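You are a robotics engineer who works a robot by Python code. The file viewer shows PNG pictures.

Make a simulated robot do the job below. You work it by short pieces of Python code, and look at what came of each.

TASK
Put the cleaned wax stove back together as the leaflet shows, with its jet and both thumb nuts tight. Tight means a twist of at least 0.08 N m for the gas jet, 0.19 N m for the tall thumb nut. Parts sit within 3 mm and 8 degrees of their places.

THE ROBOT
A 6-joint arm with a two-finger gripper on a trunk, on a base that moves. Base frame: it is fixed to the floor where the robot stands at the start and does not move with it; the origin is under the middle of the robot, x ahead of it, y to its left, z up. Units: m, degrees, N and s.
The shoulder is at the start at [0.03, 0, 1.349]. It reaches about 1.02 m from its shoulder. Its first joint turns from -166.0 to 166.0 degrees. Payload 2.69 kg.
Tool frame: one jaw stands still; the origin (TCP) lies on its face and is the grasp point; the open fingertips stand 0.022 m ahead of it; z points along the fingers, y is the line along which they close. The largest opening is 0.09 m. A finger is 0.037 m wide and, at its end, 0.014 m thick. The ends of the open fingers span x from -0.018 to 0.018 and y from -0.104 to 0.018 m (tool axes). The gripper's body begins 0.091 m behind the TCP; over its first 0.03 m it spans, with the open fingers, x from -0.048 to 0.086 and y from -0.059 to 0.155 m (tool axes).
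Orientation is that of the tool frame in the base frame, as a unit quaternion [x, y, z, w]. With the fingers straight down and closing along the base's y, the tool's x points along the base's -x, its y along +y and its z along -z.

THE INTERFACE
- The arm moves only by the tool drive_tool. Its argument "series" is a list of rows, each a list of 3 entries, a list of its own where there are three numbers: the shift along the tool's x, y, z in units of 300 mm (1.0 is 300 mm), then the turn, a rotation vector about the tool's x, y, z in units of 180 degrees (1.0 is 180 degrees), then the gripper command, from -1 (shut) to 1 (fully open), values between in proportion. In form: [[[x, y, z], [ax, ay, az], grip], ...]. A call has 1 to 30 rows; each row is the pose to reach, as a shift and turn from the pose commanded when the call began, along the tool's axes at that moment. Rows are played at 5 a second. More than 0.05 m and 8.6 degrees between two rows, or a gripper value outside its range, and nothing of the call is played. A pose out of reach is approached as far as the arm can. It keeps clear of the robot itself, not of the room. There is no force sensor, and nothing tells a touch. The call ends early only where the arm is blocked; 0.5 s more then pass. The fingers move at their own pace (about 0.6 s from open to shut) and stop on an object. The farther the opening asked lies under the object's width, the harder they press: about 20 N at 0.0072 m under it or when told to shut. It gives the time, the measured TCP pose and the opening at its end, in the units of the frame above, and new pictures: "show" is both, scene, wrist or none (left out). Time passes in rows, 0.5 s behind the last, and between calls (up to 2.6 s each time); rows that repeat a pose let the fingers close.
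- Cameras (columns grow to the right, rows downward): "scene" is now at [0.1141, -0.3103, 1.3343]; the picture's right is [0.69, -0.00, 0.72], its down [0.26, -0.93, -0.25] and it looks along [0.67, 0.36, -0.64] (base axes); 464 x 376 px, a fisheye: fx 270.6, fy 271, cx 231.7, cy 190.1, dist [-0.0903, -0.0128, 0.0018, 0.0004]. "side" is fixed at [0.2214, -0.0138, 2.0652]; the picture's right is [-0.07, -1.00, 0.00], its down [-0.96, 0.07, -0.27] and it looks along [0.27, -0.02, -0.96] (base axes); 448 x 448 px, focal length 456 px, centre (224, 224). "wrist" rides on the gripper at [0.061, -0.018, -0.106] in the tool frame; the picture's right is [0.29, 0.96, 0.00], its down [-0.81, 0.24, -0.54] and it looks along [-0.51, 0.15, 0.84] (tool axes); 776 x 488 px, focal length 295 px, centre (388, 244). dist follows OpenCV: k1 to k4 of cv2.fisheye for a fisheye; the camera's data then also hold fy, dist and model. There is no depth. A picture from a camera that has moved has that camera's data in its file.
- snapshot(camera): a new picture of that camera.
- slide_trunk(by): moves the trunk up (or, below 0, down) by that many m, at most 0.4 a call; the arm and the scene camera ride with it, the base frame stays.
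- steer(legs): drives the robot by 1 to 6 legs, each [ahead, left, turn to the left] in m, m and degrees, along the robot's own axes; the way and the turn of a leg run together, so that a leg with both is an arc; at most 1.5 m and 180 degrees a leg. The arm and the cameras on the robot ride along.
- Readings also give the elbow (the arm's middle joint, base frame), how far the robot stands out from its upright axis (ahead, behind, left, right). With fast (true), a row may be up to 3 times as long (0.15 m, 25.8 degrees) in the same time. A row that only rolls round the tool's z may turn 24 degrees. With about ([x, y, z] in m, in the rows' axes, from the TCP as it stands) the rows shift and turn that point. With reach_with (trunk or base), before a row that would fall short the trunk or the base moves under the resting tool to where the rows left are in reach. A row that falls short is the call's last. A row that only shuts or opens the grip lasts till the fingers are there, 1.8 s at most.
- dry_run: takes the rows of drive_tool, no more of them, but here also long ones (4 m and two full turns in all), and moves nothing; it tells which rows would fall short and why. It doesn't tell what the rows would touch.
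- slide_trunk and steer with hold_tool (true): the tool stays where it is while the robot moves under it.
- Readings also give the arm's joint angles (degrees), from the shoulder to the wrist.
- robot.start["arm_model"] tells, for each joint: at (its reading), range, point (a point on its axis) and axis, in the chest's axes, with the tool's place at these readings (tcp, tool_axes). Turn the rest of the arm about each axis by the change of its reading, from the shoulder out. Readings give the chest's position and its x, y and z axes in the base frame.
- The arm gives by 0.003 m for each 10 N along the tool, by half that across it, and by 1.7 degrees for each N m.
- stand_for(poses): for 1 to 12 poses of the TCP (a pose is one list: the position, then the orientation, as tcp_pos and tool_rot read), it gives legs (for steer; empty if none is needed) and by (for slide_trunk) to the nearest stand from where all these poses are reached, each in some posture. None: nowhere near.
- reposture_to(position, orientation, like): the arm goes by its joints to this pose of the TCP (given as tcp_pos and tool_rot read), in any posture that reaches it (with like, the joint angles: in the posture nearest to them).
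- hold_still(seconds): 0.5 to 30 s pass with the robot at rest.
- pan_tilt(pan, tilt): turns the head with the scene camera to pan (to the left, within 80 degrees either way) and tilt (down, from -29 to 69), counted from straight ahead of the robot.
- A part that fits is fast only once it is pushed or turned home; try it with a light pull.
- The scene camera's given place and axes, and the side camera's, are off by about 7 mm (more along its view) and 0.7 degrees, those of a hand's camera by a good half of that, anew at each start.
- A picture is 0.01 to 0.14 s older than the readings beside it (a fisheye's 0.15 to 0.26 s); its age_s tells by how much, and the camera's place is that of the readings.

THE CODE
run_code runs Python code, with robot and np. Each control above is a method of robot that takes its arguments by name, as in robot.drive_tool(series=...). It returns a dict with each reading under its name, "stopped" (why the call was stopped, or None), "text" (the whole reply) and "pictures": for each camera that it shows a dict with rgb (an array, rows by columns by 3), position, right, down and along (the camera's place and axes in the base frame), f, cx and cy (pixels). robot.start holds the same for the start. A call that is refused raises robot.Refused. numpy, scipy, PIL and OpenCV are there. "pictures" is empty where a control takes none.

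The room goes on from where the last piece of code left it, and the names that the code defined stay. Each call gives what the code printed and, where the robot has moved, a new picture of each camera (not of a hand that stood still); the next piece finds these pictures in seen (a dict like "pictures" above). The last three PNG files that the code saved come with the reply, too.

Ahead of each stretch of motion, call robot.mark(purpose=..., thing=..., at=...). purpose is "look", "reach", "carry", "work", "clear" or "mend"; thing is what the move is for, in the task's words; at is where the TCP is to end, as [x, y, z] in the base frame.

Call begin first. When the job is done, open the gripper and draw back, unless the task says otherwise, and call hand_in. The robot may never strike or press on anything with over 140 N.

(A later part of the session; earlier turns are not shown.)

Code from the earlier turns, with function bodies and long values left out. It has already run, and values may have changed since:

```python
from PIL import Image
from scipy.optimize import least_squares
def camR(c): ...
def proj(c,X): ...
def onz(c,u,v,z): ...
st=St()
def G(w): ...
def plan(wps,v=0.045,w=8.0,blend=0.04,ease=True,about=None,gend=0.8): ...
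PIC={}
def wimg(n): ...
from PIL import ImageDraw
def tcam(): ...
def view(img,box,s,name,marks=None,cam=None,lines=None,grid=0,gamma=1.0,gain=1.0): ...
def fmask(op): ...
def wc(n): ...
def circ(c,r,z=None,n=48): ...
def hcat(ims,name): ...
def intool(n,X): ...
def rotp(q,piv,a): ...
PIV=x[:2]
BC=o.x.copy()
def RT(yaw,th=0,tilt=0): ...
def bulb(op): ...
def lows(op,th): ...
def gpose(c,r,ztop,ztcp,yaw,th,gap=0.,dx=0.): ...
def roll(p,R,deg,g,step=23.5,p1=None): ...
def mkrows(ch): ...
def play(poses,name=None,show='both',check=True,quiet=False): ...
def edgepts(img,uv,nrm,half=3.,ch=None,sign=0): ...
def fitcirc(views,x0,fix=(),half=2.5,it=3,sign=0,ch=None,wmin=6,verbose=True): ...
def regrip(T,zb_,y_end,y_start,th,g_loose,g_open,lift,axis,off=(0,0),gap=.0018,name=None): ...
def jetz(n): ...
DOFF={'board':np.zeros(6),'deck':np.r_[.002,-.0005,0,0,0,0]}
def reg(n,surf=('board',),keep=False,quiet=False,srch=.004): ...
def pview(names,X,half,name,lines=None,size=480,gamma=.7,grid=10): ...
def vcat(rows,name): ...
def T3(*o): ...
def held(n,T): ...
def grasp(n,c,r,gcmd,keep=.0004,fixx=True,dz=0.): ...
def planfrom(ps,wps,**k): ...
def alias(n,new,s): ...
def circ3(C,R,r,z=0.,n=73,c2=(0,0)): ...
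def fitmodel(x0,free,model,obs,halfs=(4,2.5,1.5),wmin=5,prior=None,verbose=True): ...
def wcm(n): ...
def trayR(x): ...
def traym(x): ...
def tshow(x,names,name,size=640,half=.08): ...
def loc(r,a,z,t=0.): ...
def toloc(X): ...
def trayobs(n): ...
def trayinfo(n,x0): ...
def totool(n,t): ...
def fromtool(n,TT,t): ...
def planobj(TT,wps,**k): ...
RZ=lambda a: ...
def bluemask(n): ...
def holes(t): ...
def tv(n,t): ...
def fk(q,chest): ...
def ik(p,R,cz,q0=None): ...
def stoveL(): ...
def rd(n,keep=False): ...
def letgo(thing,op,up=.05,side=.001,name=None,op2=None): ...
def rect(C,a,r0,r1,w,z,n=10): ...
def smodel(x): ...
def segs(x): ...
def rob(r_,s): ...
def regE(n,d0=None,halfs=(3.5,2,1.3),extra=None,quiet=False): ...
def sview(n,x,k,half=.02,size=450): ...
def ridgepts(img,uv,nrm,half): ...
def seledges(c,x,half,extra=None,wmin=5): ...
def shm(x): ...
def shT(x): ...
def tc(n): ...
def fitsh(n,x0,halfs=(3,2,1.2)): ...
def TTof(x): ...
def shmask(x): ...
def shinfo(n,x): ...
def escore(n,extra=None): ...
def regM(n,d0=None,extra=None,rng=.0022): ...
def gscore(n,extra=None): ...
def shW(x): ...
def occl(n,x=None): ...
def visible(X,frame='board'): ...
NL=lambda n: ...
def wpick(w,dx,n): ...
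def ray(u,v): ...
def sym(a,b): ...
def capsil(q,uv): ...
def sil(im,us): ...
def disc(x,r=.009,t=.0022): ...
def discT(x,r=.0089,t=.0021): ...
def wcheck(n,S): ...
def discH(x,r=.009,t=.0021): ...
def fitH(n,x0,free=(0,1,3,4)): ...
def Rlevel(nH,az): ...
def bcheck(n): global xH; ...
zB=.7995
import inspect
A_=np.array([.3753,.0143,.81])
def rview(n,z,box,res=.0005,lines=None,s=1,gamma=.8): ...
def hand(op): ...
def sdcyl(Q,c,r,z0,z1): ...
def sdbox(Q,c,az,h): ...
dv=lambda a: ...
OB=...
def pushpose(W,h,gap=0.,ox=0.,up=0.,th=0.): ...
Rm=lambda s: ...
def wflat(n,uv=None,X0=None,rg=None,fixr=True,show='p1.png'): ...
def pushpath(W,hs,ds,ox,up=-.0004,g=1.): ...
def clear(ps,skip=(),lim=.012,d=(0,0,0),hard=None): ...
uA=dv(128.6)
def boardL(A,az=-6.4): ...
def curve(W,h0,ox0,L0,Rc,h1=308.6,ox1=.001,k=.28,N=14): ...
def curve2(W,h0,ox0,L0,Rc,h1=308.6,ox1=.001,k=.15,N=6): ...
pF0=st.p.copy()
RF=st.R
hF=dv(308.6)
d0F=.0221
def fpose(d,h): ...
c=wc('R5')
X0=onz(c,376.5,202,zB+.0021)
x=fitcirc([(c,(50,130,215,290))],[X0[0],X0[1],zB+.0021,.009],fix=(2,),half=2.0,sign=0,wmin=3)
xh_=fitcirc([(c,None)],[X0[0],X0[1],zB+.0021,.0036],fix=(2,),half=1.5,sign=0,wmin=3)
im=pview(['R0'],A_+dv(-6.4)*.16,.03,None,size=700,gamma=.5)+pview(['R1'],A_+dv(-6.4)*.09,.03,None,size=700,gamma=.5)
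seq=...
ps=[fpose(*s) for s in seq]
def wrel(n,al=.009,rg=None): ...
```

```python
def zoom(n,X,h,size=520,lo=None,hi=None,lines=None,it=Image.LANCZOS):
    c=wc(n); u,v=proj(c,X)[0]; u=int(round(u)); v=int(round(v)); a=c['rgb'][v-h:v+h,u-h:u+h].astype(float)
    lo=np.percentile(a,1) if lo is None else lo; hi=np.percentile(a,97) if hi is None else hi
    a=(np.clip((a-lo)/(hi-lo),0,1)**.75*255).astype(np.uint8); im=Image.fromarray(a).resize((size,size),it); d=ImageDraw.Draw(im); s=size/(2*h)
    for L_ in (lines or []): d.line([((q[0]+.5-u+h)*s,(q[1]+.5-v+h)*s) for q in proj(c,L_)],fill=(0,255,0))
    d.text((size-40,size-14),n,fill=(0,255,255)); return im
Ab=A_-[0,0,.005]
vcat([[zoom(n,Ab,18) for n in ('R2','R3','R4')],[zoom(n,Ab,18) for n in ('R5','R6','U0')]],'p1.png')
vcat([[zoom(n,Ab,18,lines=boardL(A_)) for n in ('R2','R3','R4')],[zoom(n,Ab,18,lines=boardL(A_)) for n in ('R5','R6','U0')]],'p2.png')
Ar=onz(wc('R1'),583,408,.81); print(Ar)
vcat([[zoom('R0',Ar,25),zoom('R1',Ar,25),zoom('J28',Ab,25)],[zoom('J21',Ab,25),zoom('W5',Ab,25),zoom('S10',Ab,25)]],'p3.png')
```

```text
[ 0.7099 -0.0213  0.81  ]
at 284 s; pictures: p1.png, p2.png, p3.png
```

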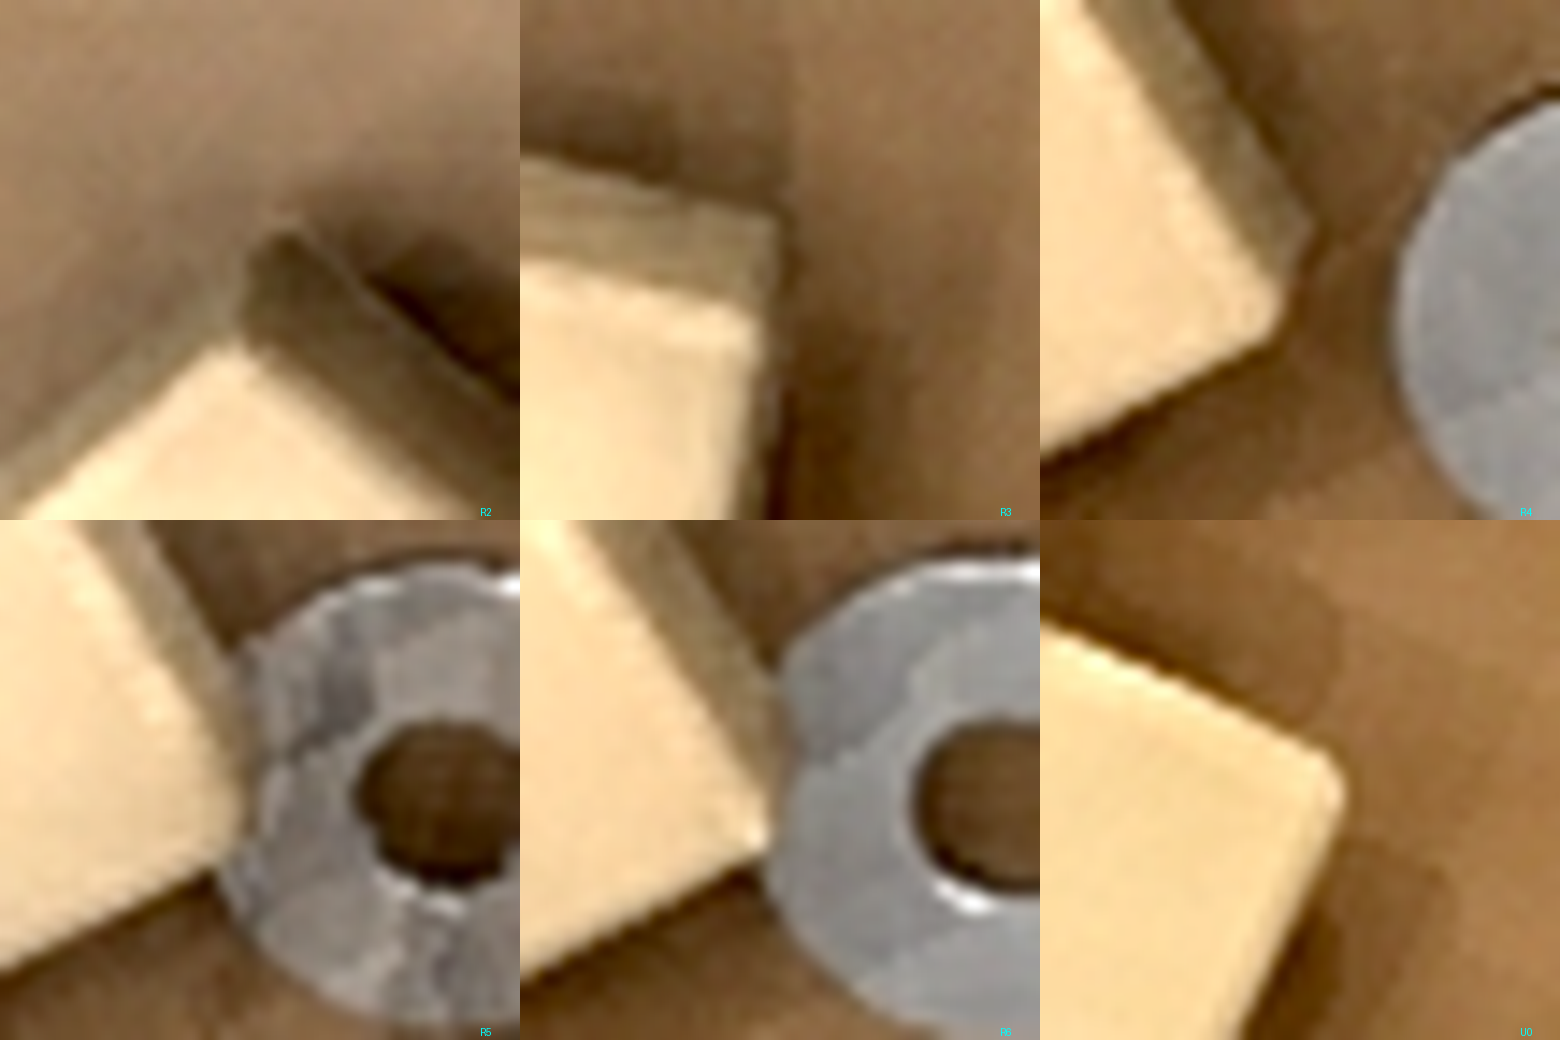

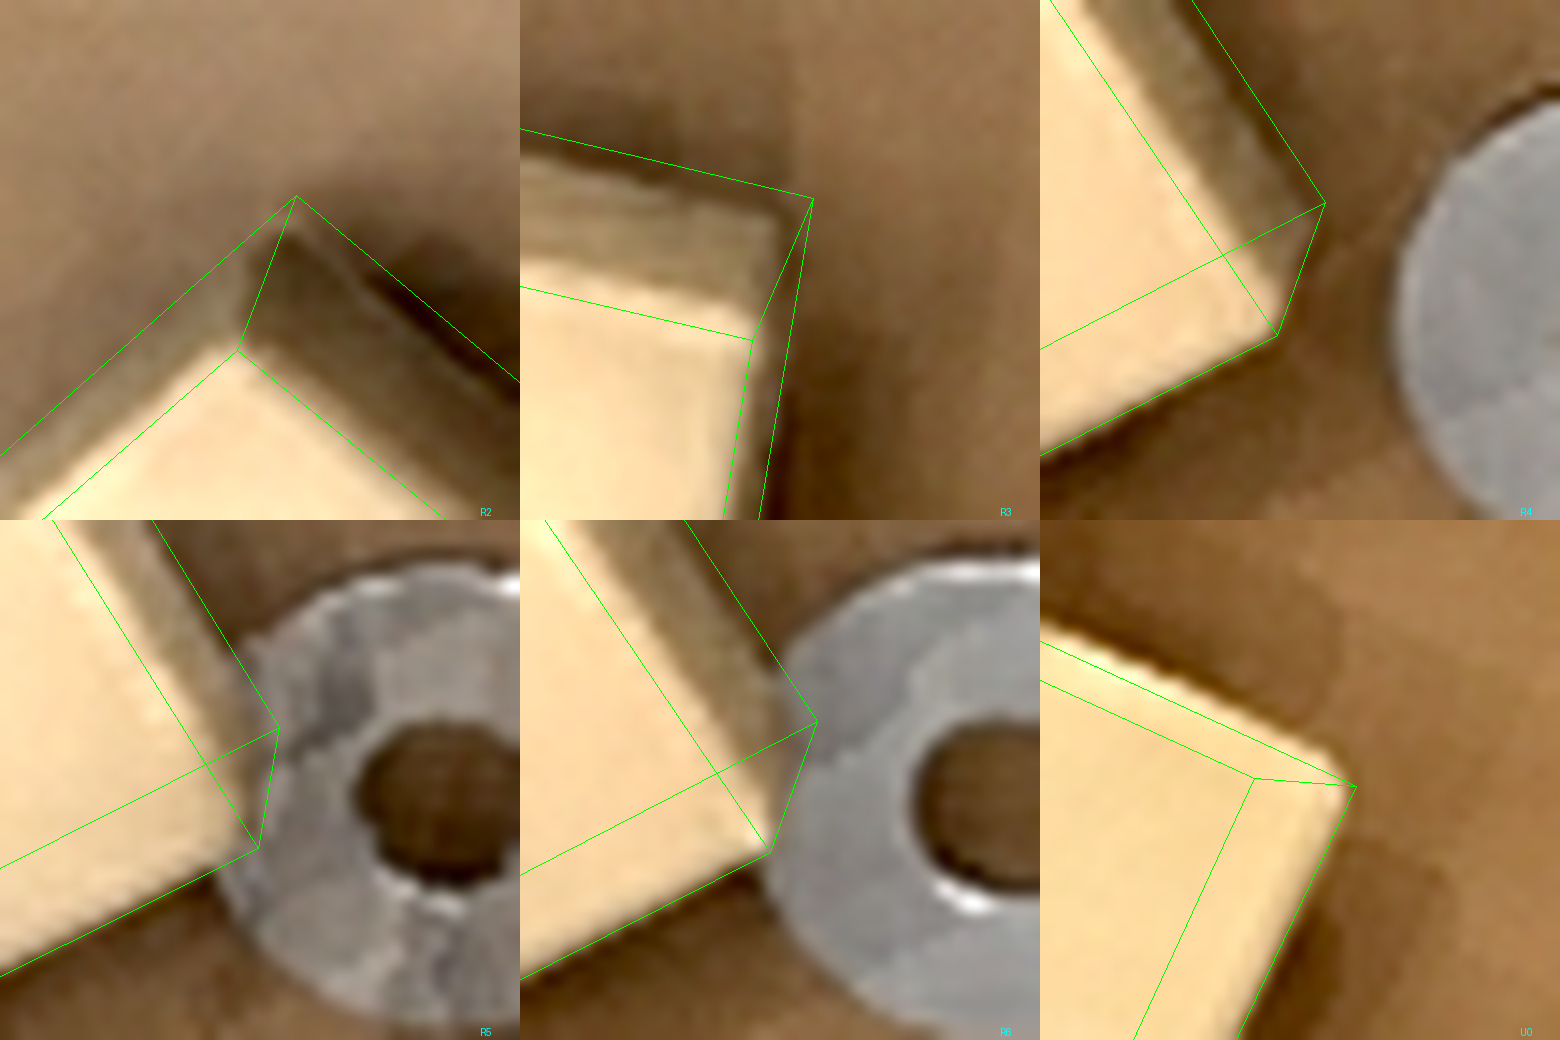

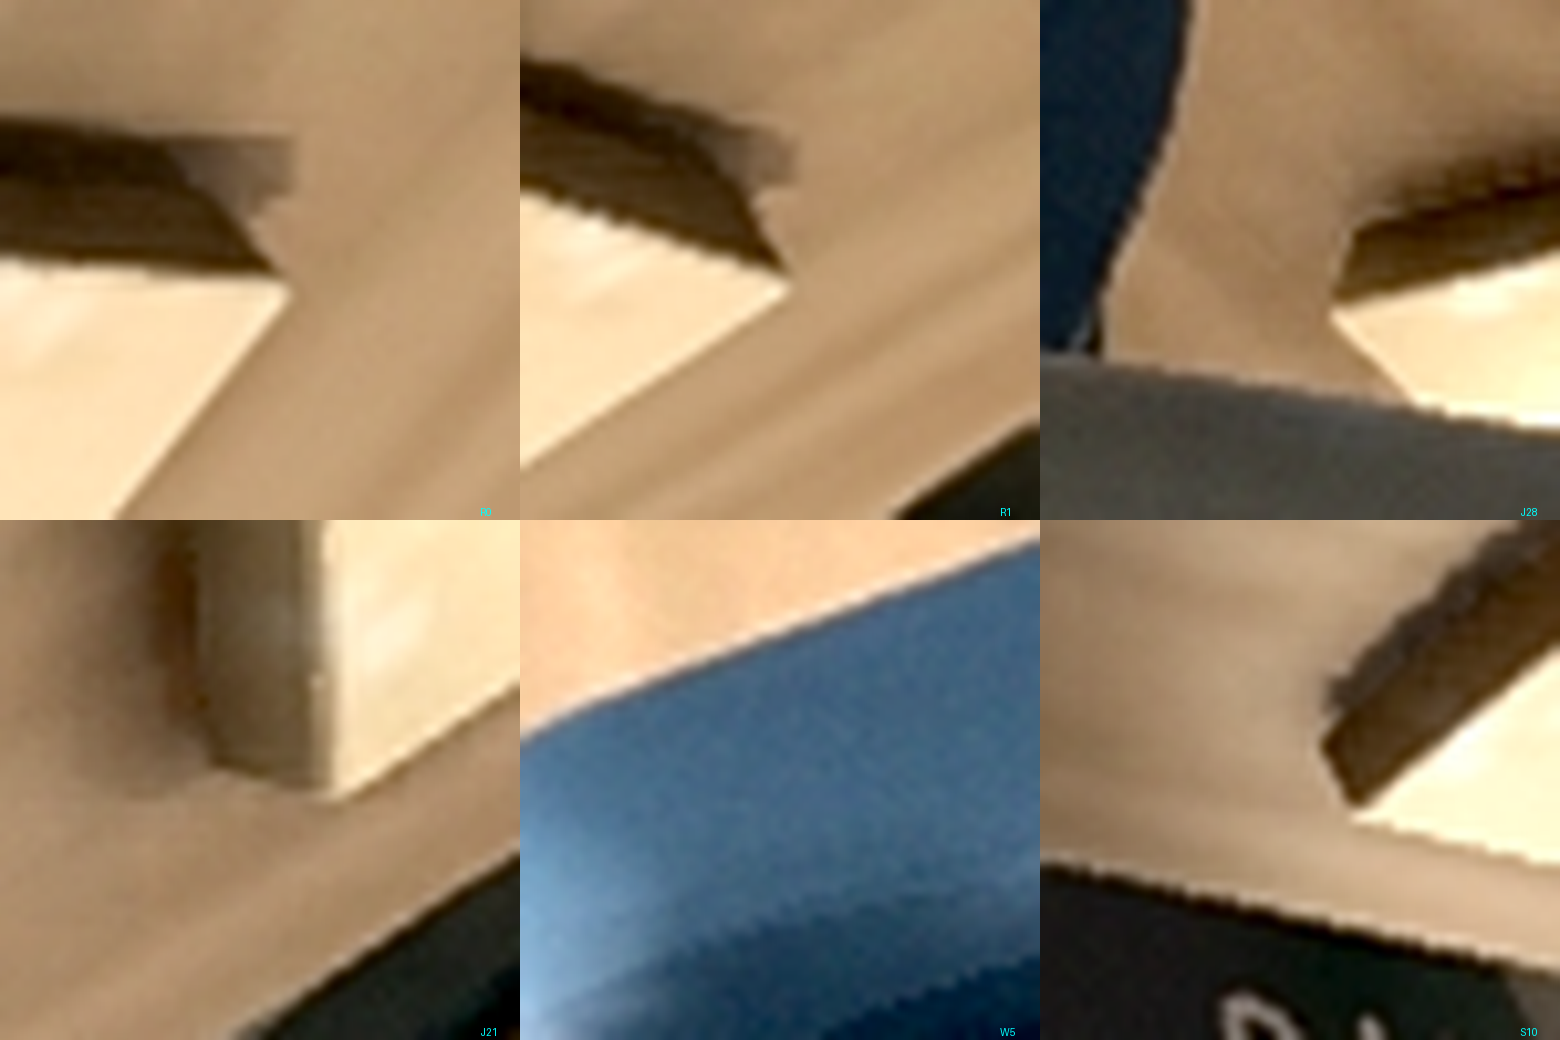

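```python
seq=[(.021,0.0002),(.018,-.0001),(.0158,0),(.0147,0.0001)]
ps=[fpose(*s) for s in seq]
robot.mark(purpose='mend',thing='washer',at=[float(a) for a in ps[-1][0]])
r=play(ps,'R7',show='wrist')
reg('R7',('board',))
W7_=wrel('R7',.006,(30,130,230,320))
```

```text
t 284.8 tcp [0.3694 0.0254 0.8219] yaw 38.4 err mm [ 3.8 -0.9 -0.1] rot err [-0.04  0.11 -0.17] open 0.0898 J [-25.6, 20.9, 0.0, 134.4, -0.2, 24.6, -12.7] chestz 1.0196 stop None
R7 board matches 42 med 0.24 d mm [ 0.87 -0.15 -0.97] deg [-0.01 -0.23  0.19]
circle [372.03  18.56 801.6    3.5 ] n 72 med 0.22
circle [372.    18.53 801.6    8.97] n 40 med 0.10
along 5.4 lateral 0.1 washer in tool [ 0.5 -9.4 19.5] corner [  0.5 -14.7  11.1]
at 285 s; pictures: scene, wrist, side, p1.png
```

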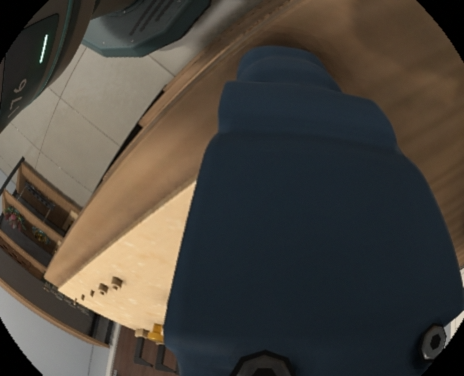

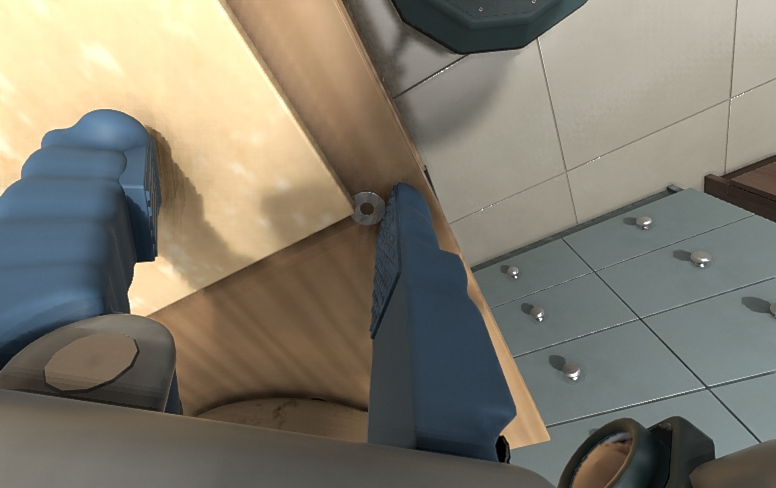

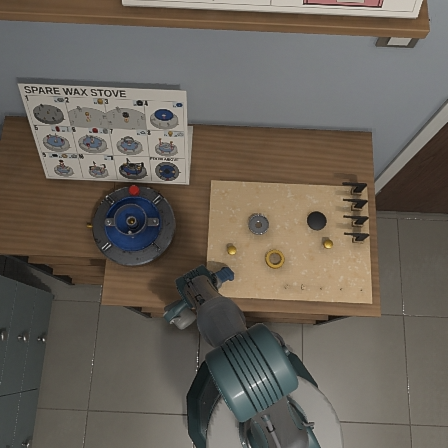

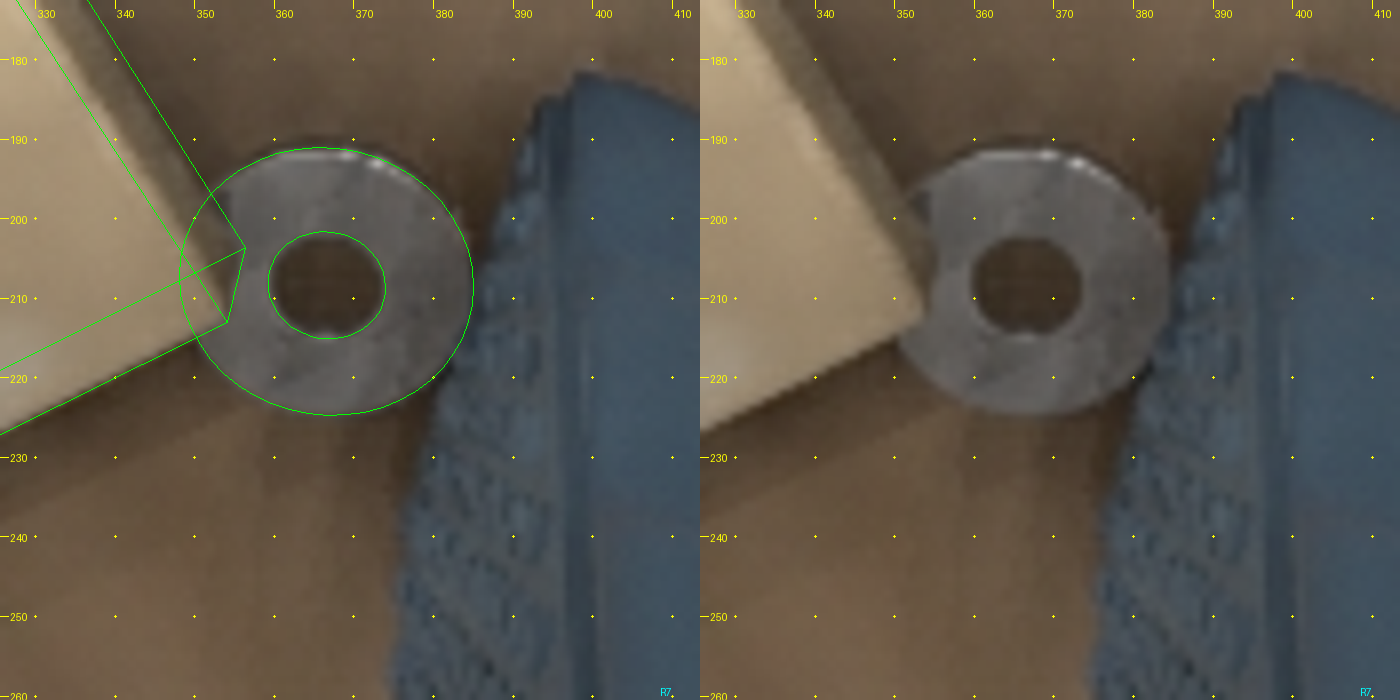

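```python
def seenin(X,maxd=.33):
    out=[]
    for n in PIC:
        if 'd' not in PIC[n] or n=='tmp': continue
        try:
            c=wc(n); Y=(np.array(X)-c['position'])@camR(c); u,v=proj(c,X)[0]
            if Y[2]>0 and 25<u<750 and 25<v<463 and np.linalg.norm(Y)<maxd:
                m=fmask(PIC[n]['r']['opening'])
                if m[int(v)-12:int(v)+12,int(u)-12:int(u)+12].sum()==0:
                    dd=c['position']-np.array(X); out.append((n,round(float(np.linalg.norm(Y)),3),round(np.degrees(np.arctan2(dd[1],dd[0]))),round(np.degrees(np.arcsin(dd[2]/np.linalg.norm(dd))))))
        except Exception as ex: pass
    return out
for nm,X in (('ring',(.463,-.185,.816)),('head',(.567,-.149,.82)),('cap',(.567,-.317,.815))): print(nm,seenin(X))
```

```text
ring [('C0', 0.162, 144, 52), ('C0b', 0.162, 144, 52), ('S2', 0.226, 171, 33), ('K0', 0.229, -126, 35)]
head [('T0', 0.276, -8, 30), ('T3', 0.269, -8, 28)]
cap [('J0', 0.231, 38, 60), ('J1', 0.171, 40, 49), ('J1b', 0.171, 40, 49), ('J2', 0.173, 41, 49), ('J4', 0.198, 43, 48), ('J5', 0.188, 43, 41), ('J6', 0.187, 43, 41), ('J7', 0.187, 43, 41), ('J8', 0.196, 43, 44), ('K0', 0.253, -175, 31), ('W0', 0.227, -37, 33)]
at 285 s; pictures: none, as the robot has not moved
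```

```python
Xr=np.array([.463,-.185,.816]); Xh=np.array([.567,-.149,.82]); Xc=np.array([.567,-.317,.815])
vcat([pview(['C0','S2','K0'],Xr,.04,None,size=520),pview(['U0','A7','L2'],Xr,.04,None,size=520)],'p1.png')
vcat([pview(['T0','T3','K0'],Xh,.045,None,size=520),pview(['S2','J1','L2'],Xh,.045,None,size=520)],'p2.png')
vcat([pview(['J1','J5','K0'],Xc,.04,None,size=520),pview(['W0','S2','L2'],Xc,.04,None,size=520)],'p3.png')
```

```text
at 285 s; pictures: p1.png, p2.png, p3.png
```

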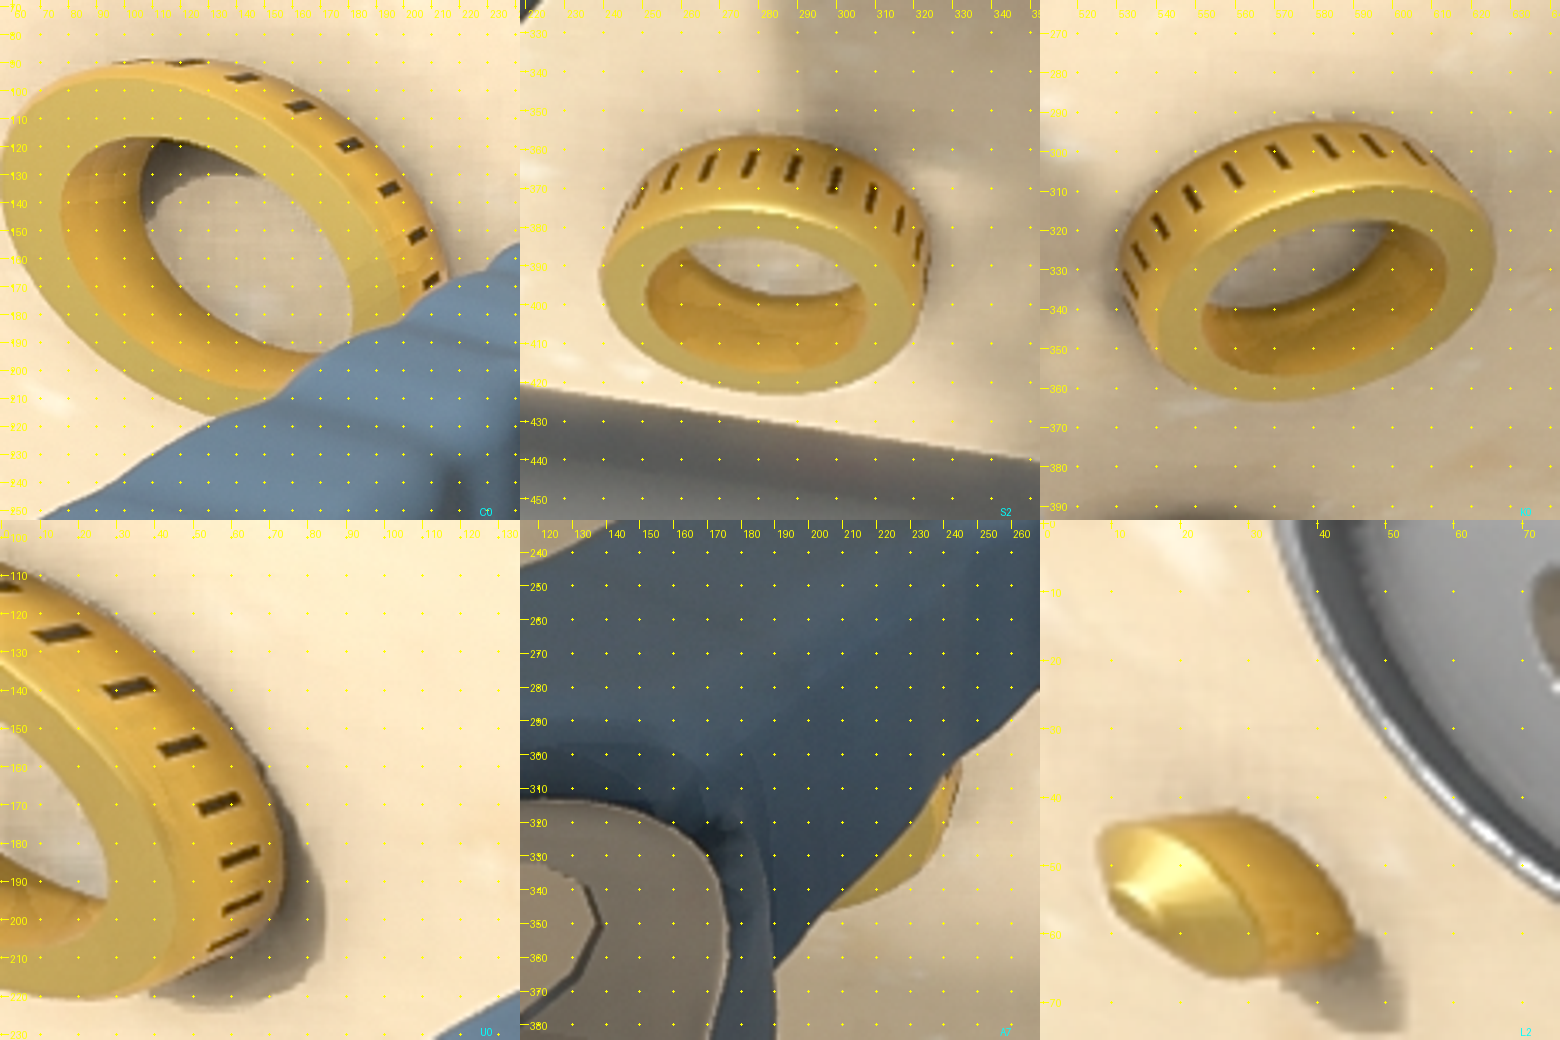

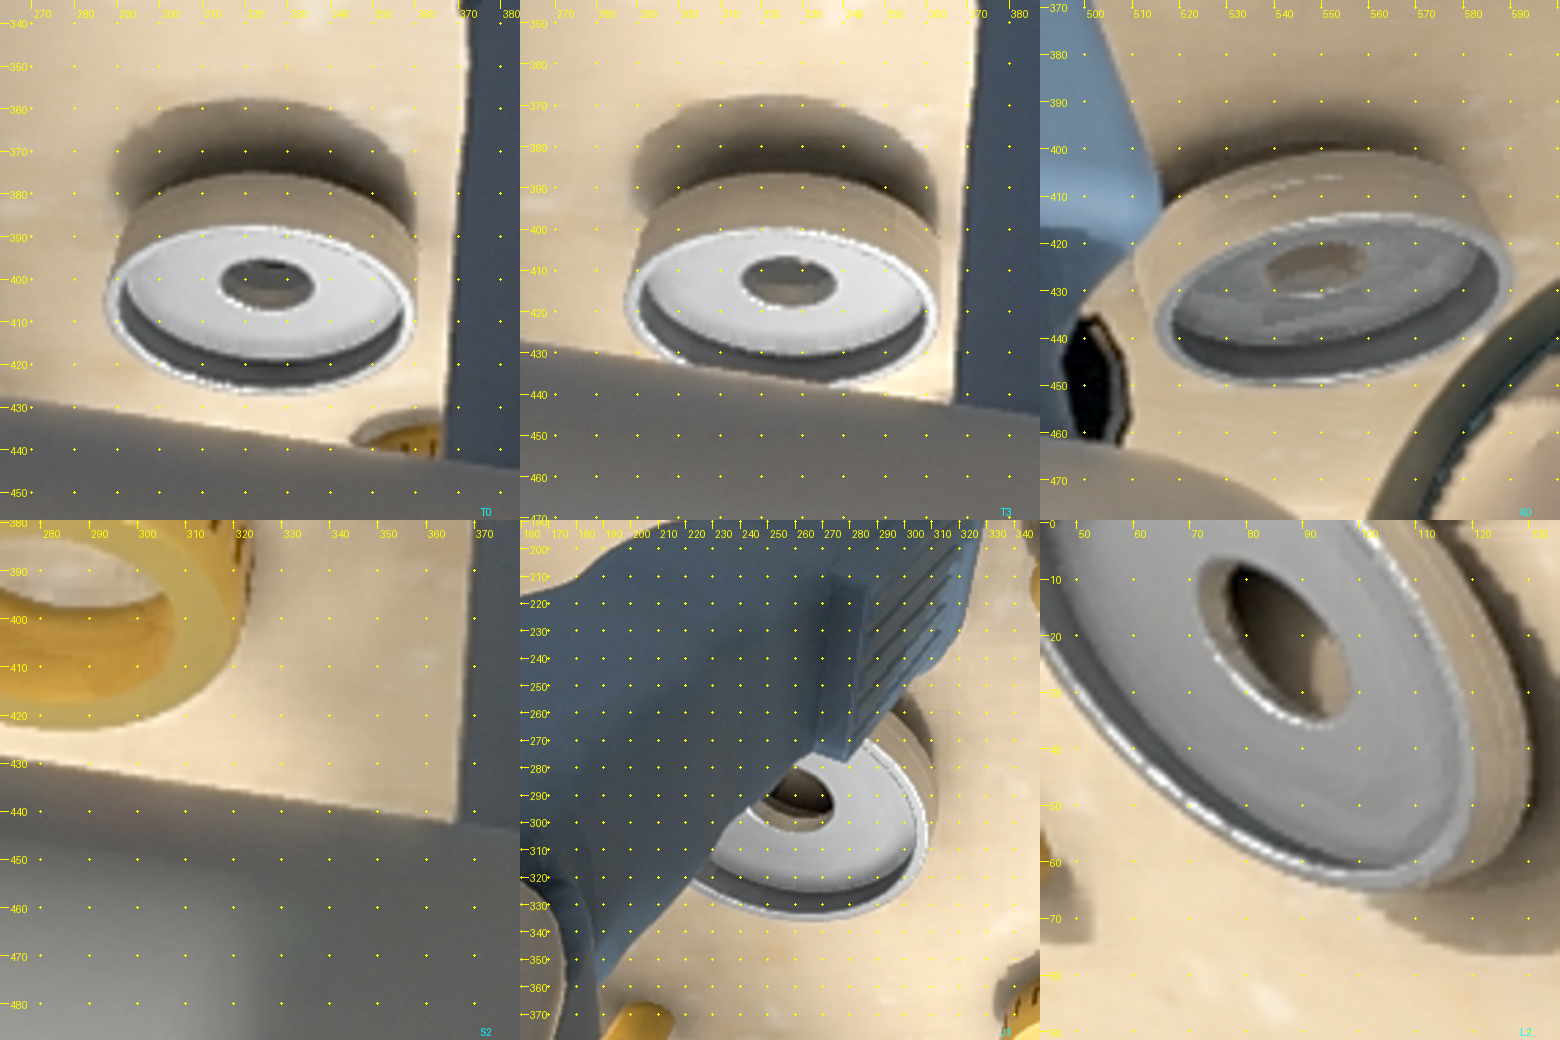

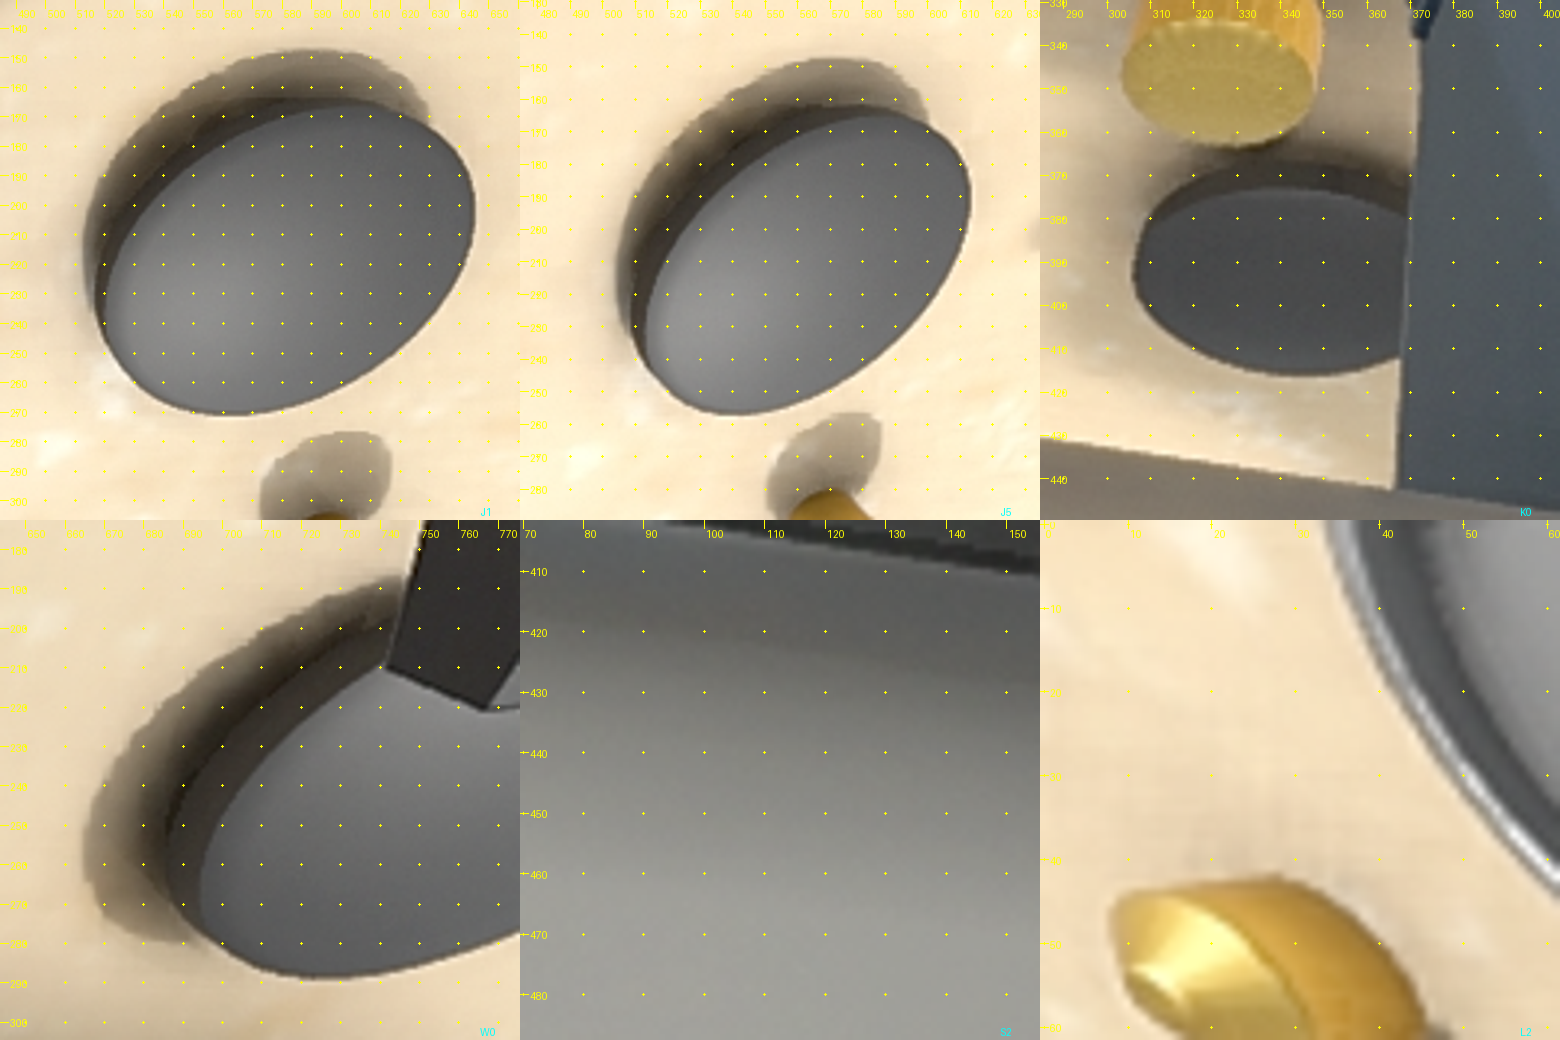

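```python
def ringm(x):
    return {'to':circ(x[:3],x[3],n=97),'ti':circ(x[:3],x[4],n=97),'bo':circ(x[:3],x[3],z=x[5],n=97),'bi':circ(x[:3],x[4],z=x[5],n=97)}
def near(n,X):
    "image angle of the side of a part that faces the camera"
    c=wc(n); d=c['position']-np.array(X); d[2]=0; a=proj(c,np.array(X))[0]; b=proj(c,np.array(X)+d/np.linalg.norm(d)*.01)[0]-a; return np.degrees(np.arctan2(-b[1],b[0]))
def rgs(a,h): return (a-h,a+h)
xr=np.array([.463,-.185,.825,.026,.017,.81])
V_=['C0','S2','K0']
# first guess from the hole's top ellipse
print(T3(('S2',279.5,400),('K0',582,337),('C0',117,162)))
xr[:3]=T3(('S2',279.5,400),('K0',582,337),('C0',117,162))[0]
obs=[]
for n in V_:
    a=near(n,xr[:3]); c=wcm(n); obs+=[(c,'to',rgs(a+180,80),1),(c,'ti',None,0),(c,'bo',rgs(a,55),0),(c,'bi',rgs(a+180,40),0)]
xr=fitmodel(xr,range(6),ringm,obs,halfs=(5,3,2,1.5),wmin=3); print(np.round(xr*1e3,1))
r1=pview(V_,xr[:3],.04,None,size=520,lines=list(ringm(xr).values()))
def headm(x):
    return {'to':circ(x[:3],x[3],n=97),'ti':circ(x[:3],x[4],n=97),'bo':circ(x[:3],x[3],z=x[5],n=97),'fl':circ(x[:3],x[4],z=x[6],n=97),'h':circ(x[:3],x[7],z=x[6],n=97)}
V2=['T0','K0','J1']
X0=T3(('T0',323.5,406.5),('K0',552.5,431))[0]; Xf=T3(('T0',325,401),('K0',547,425),('J1',256,291))[0]; print(X0,Xf)
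xhd=np.array([Xf[0],Xf[1],Xf[2]+.006,.030,.0275,Xf[2]-.005,Xf[2],.009]); obs=[]
for n in V2+['T3']:
    a=near(n,xhd[:3]); c=wcm(n); obs+=[(c,'to',rgs(a+180,80),0),(c,'ti',rgs(a+180,70),1),(c,'bo',rgs(a,55),0),(c,'fl',rgs(a+180,60),-1),(c,'h',None,1)]
xhd=fitmodel(xhd,range(8),headm,obs,halfs=(3,2,1.5,1.2),wmin=3); print(np.round(xhd*1e3,1))
r2=pview(V2,xhd[:3],.045,None,size=520,lines=list(headm(xhd).values()))
def capm(x): return {'to':circ(x[:3],x[3],n=97),'bo':circ(x[:3],x[3],z=x[4],n=97)}
V3=['J1','K0','W0']; X0=T3(('J1',572,218),('J5',563,210),('K0',342,395))[0]; print(X0)
xc=np.r_[X0,.028,X0[2]-.005]; obs=[]
for n in V3+['J5']:
    a=near(n,xc[:3]); c=wcm(n); obs+=[(c,'to',rgs(a+180,85),1),(c,'to',rgs(a,60),-1),(c,'bo',rgs(a,50),0)]
xc=fitmodel(xc,range(4),capm,[o_ for o_ in obs if o_[1]=='to'],halfs=(5,3,2,1.5),wmin=3); xc[4]=xc[2]-.005; print(np.round(xc*1e3,1))
r3=pview(V3,xc[:3],.04,None,size=520,lines=list(capm(xc).values()))
vcat([r1,r2,r3],'p1.png')
```

```text
(array([ 0.4618, -0.1888,  0.8255]), [0.0018, 0.0006, 0.0022])
fit n 565 med 0.12
[ 463.1 -187.   824.1   24.8   18.   810.2]
[ 0.5639 -0.1491  0.8262] [ 0.5651 -0.15    0.8219]
fit n 685 med 0.11
[ 564.2 -150.   827.7   26.8   26.7  816.4  822.1    8.9]
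[ 0.5689 -0.3176  0.8177]
fit n 267 med 0.18
[ 566.4 -317.7  820.1   28.   815.1]
at 285 s; pictures: p1.png
```

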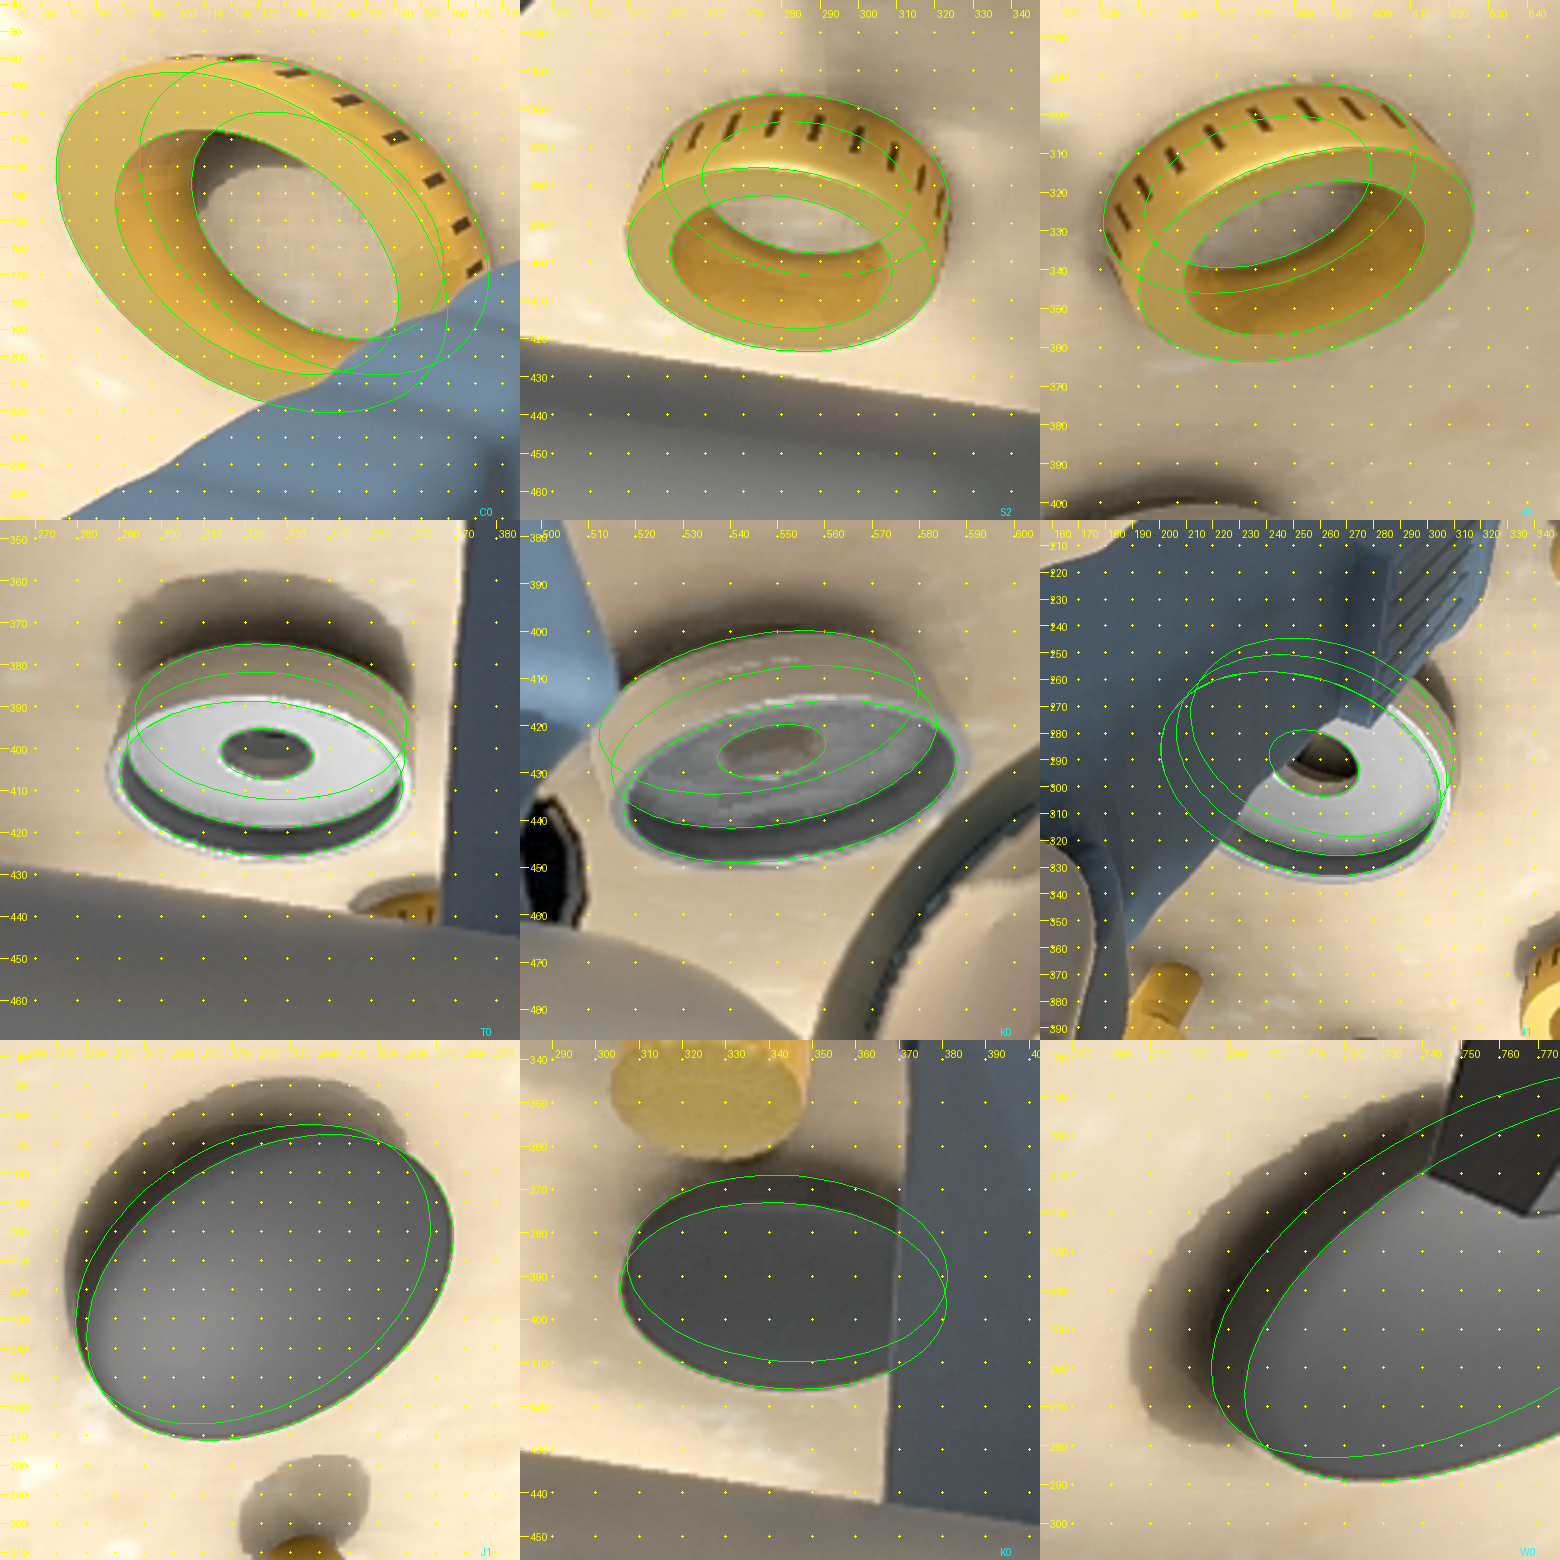

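```python
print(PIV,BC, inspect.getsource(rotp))
for op in (0,.02,.04,.052,.056,.058,.07,.09): print(op,np.round(bulb(op)*1e3,1),lows(op,0),lows(op,3.5))
sel=[]
for n in PIC:
    try: sel.append((round(PIC[n]['r']['opening']*1e3,1),n))
    except: pass
print(sorted(sel)[::6]); print(sorted(sel)[-22:])
ims=[]
for n,box in (('A4',(230,130,390,330)),('B11',(210,120,370,320)),('U0',(190,110,350,310)),('R7',(40,90,200,290))):
    ims.append(view(wimg(n),box,2.45,None,grid=20,gamma=.55)); print(n,PIC[n]['r']['opening'])
hcat(ims,'p1.png')
```

```text
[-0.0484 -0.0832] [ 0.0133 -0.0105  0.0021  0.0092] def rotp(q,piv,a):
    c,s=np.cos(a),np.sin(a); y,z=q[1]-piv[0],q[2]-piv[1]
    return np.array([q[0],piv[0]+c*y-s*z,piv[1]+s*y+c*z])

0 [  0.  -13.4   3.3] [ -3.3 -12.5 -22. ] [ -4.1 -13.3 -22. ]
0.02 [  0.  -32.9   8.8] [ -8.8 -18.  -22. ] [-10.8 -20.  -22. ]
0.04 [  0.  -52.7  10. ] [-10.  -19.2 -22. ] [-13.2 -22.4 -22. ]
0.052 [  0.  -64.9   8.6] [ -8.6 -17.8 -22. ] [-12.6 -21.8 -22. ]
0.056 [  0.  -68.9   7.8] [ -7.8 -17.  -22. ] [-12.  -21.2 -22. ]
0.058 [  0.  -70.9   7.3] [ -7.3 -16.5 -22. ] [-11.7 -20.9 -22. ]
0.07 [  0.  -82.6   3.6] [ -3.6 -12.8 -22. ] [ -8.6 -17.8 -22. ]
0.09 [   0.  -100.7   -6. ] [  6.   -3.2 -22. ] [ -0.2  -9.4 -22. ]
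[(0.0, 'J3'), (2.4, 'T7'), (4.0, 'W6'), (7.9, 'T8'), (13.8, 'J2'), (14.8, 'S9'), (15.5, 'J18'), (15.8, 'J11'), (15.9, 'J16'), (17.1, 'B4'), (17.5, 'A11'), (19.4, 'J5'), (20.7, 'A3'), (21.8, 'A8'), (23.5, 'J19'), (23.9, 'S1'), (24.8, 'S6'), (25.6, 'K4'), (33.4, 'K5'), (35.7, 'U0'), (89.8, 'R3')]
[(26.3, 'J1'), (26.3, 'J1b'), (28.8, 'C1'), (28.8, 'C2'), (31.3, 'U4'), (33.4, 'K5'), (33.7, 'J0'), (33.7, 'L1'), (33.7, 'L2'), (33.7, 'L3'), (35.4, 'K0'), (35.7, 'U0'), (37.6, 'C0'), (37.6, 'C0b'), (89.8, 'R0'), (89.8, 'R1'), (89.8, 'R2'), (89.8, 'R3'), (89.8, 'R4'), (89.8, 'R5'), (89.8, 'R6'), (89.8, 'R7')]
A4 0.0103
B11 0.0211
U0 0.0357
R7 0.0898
at 285 s; pictures: p1.png
```

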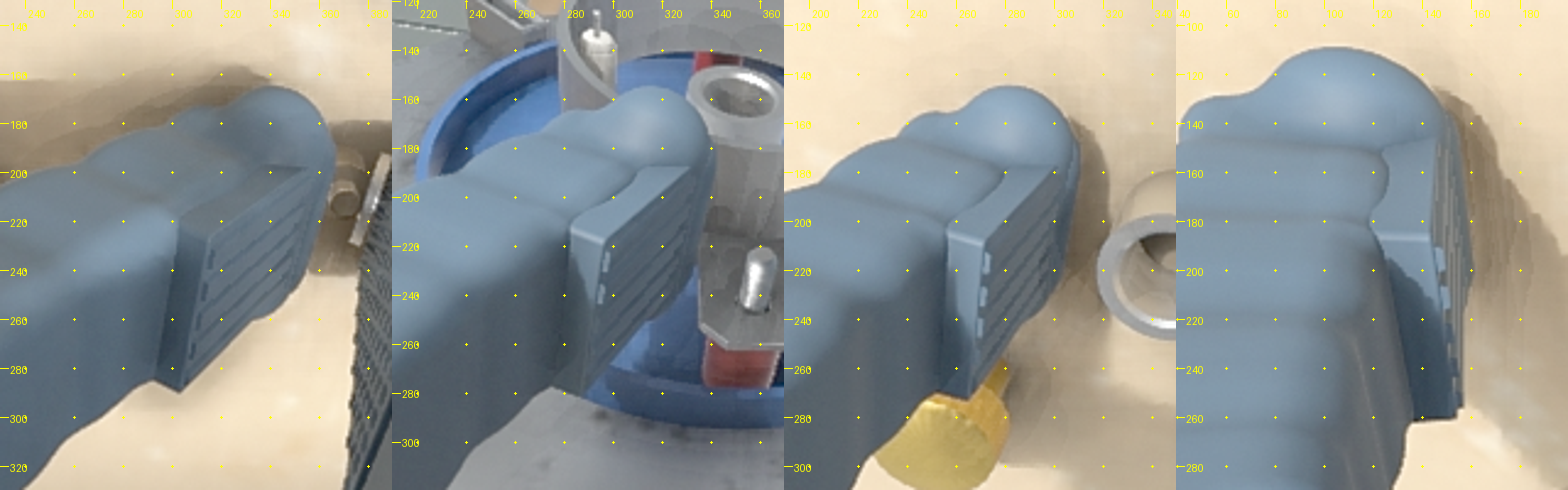

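```python
angop=lambda op: np.interp(op,[0,.0138,.0263,.0337,.0902],np.radians([1.9,10.48,18.42,22.61,58.19]))
ops_={'A4':.0103,'B11':.0211,'U0':.0357,'R7':.0898}
cor={'up_near':{'A4':(314,227),'B11':(297,217),'U0':(272,208),'R7':(145,188)},'lo_near':{'A4':(354,197),'B11':(331,188),'U0':(301,177),'R7':(147,147)},'up_far':{'A4':(303,290),'B11':(289,283),'U0':(265,273),'R7':(157,260)}}
MP={}
for k,ob in cor.items():
    o=least_squares(lambda q:np.concatenate([proj(tcam(),rotp(q,PIV,angop(ops_[n])))[0]-uv for n,uv in ob.items()]),[.01,-.01,-.01],x_scale=.001); MP[k]=o.x
    print(k,np.round(o.x*1e3,1),np.round(o.fun,1),[np.round(rotp(o.x,PIV,angop(w))*1e3,1) for w in (0,.018,.025,.052,.057)])
```

```text
up_near [ 13.1 -18.7 -33.8] [ 1.3 -0.1 -0.5  1.2 -1.2  0.7  0.  -1.5] [array([ 13.1, -20.3, -32.9]), array([ 13.1, -30.7, -28.4]), array([ 13.1, -35. , -27.2]), array([ 13.1, -51.5, -25.7]), array([ 13.1, -54.6, -25.9])]
lo_near [12.7 -4.7 -5.1] [ 0.5  0.8  0.3  0.  -1.1 -0.1  0.1 -0.6] [array([12.7, -7.3, -3.7]), array([ 12.7, -23.6,   2.8]), array([ 12.7, -30.3,   4.5]), array([ 12.7, -56. ,   6. ]), array([ 12.7, -60.9,   5.4])]
up_far [-13.6 -18.3 -34.3] [ 0.8  0.1 -1.3 -1.   0.4  0.4  0.2  0.4] [array([-13.6, -20. , -33.3]), array([-13.6, -30.3, -28.7]), array([-13.6, -34.5, -27.5]), array([-13.6, -51. , -25.8]), array([-13.6, -54.1, -26.1])]
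at 285 s; pictures: none, as the robot has not moved
```

```python
ring=xr[:3].copy(); rR=.026
OB['ring']=('c',ring,rR,.79,.8241); OB['head']=('c',xhd[:3],.029,.79,.8277); OB['cap']=('c',xc[:3],.028,.79,.8201)
for k,q in enumerate([(0.3844,-0.2136),(0.3794,-0.2584)]): OB['peg%d'%k]=('c',q,.006,.79,.8233)
dB=np.array([.0015,-.0006,0.])
pg,Rg=gpose(ring,rR,.8241,.8345,100,3.5,gap=.0035); pg=pg-dB
ps=plan([(st.p-hF*.004+[0,0,.008],st.R,G(.09),.012),(st.p+[.012,-.02,.05],RT(48,1),G(.085)),(pg+[-.005,.02,.04],RT(94,3.5),G(.066)),(pg+[0,0,.018],Rg,G(.063),.03),(pg+[0,0,.003],Rg,G(.063),.015)],blend=.015)
clear(ps,d=dB,hard=.002,skip=('bench',))
robot.mark(purpose='mend',thing='flame ring (backstop for the fallen washer)',at=[float(a) for a in ps[-1][0]])
r=play(ps,'R8',show='wrist')
DOFF['board']=np.r_[dB,0,0,0]; reg('R8',('board',))
pview(['R8'],ring,.05,'p1.png',lines=list(ringm(xr).values()),size=800); print(np.round(intool('R8',ring)*1e3,1))
```

```text
11 rows; fix-ring 3.0@10, fix-board 4.5@10, mov-board 8.0@10, mov-ring 8.8@10
t 288.4 tcp [ 0.4377 -0.1928  0.8392] yaw 99.7 err mm [ 4.5 -1.4  1.7] rot err [-0.03  0.08 -0.26] open 0.063 J [7.1, 23.0, 0.0, 126.0, -1.8, 34.2, -105.4] chestz 1.0203 stop None
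R8 board matches 408 med 0.18 d mm [ 1.57 -0.58  0.58] deg [-0.08  0.03  0.06]
[  0.  -29.6  12.2]
at 288 s; pictures: scene, wrist, side, p1.png
```

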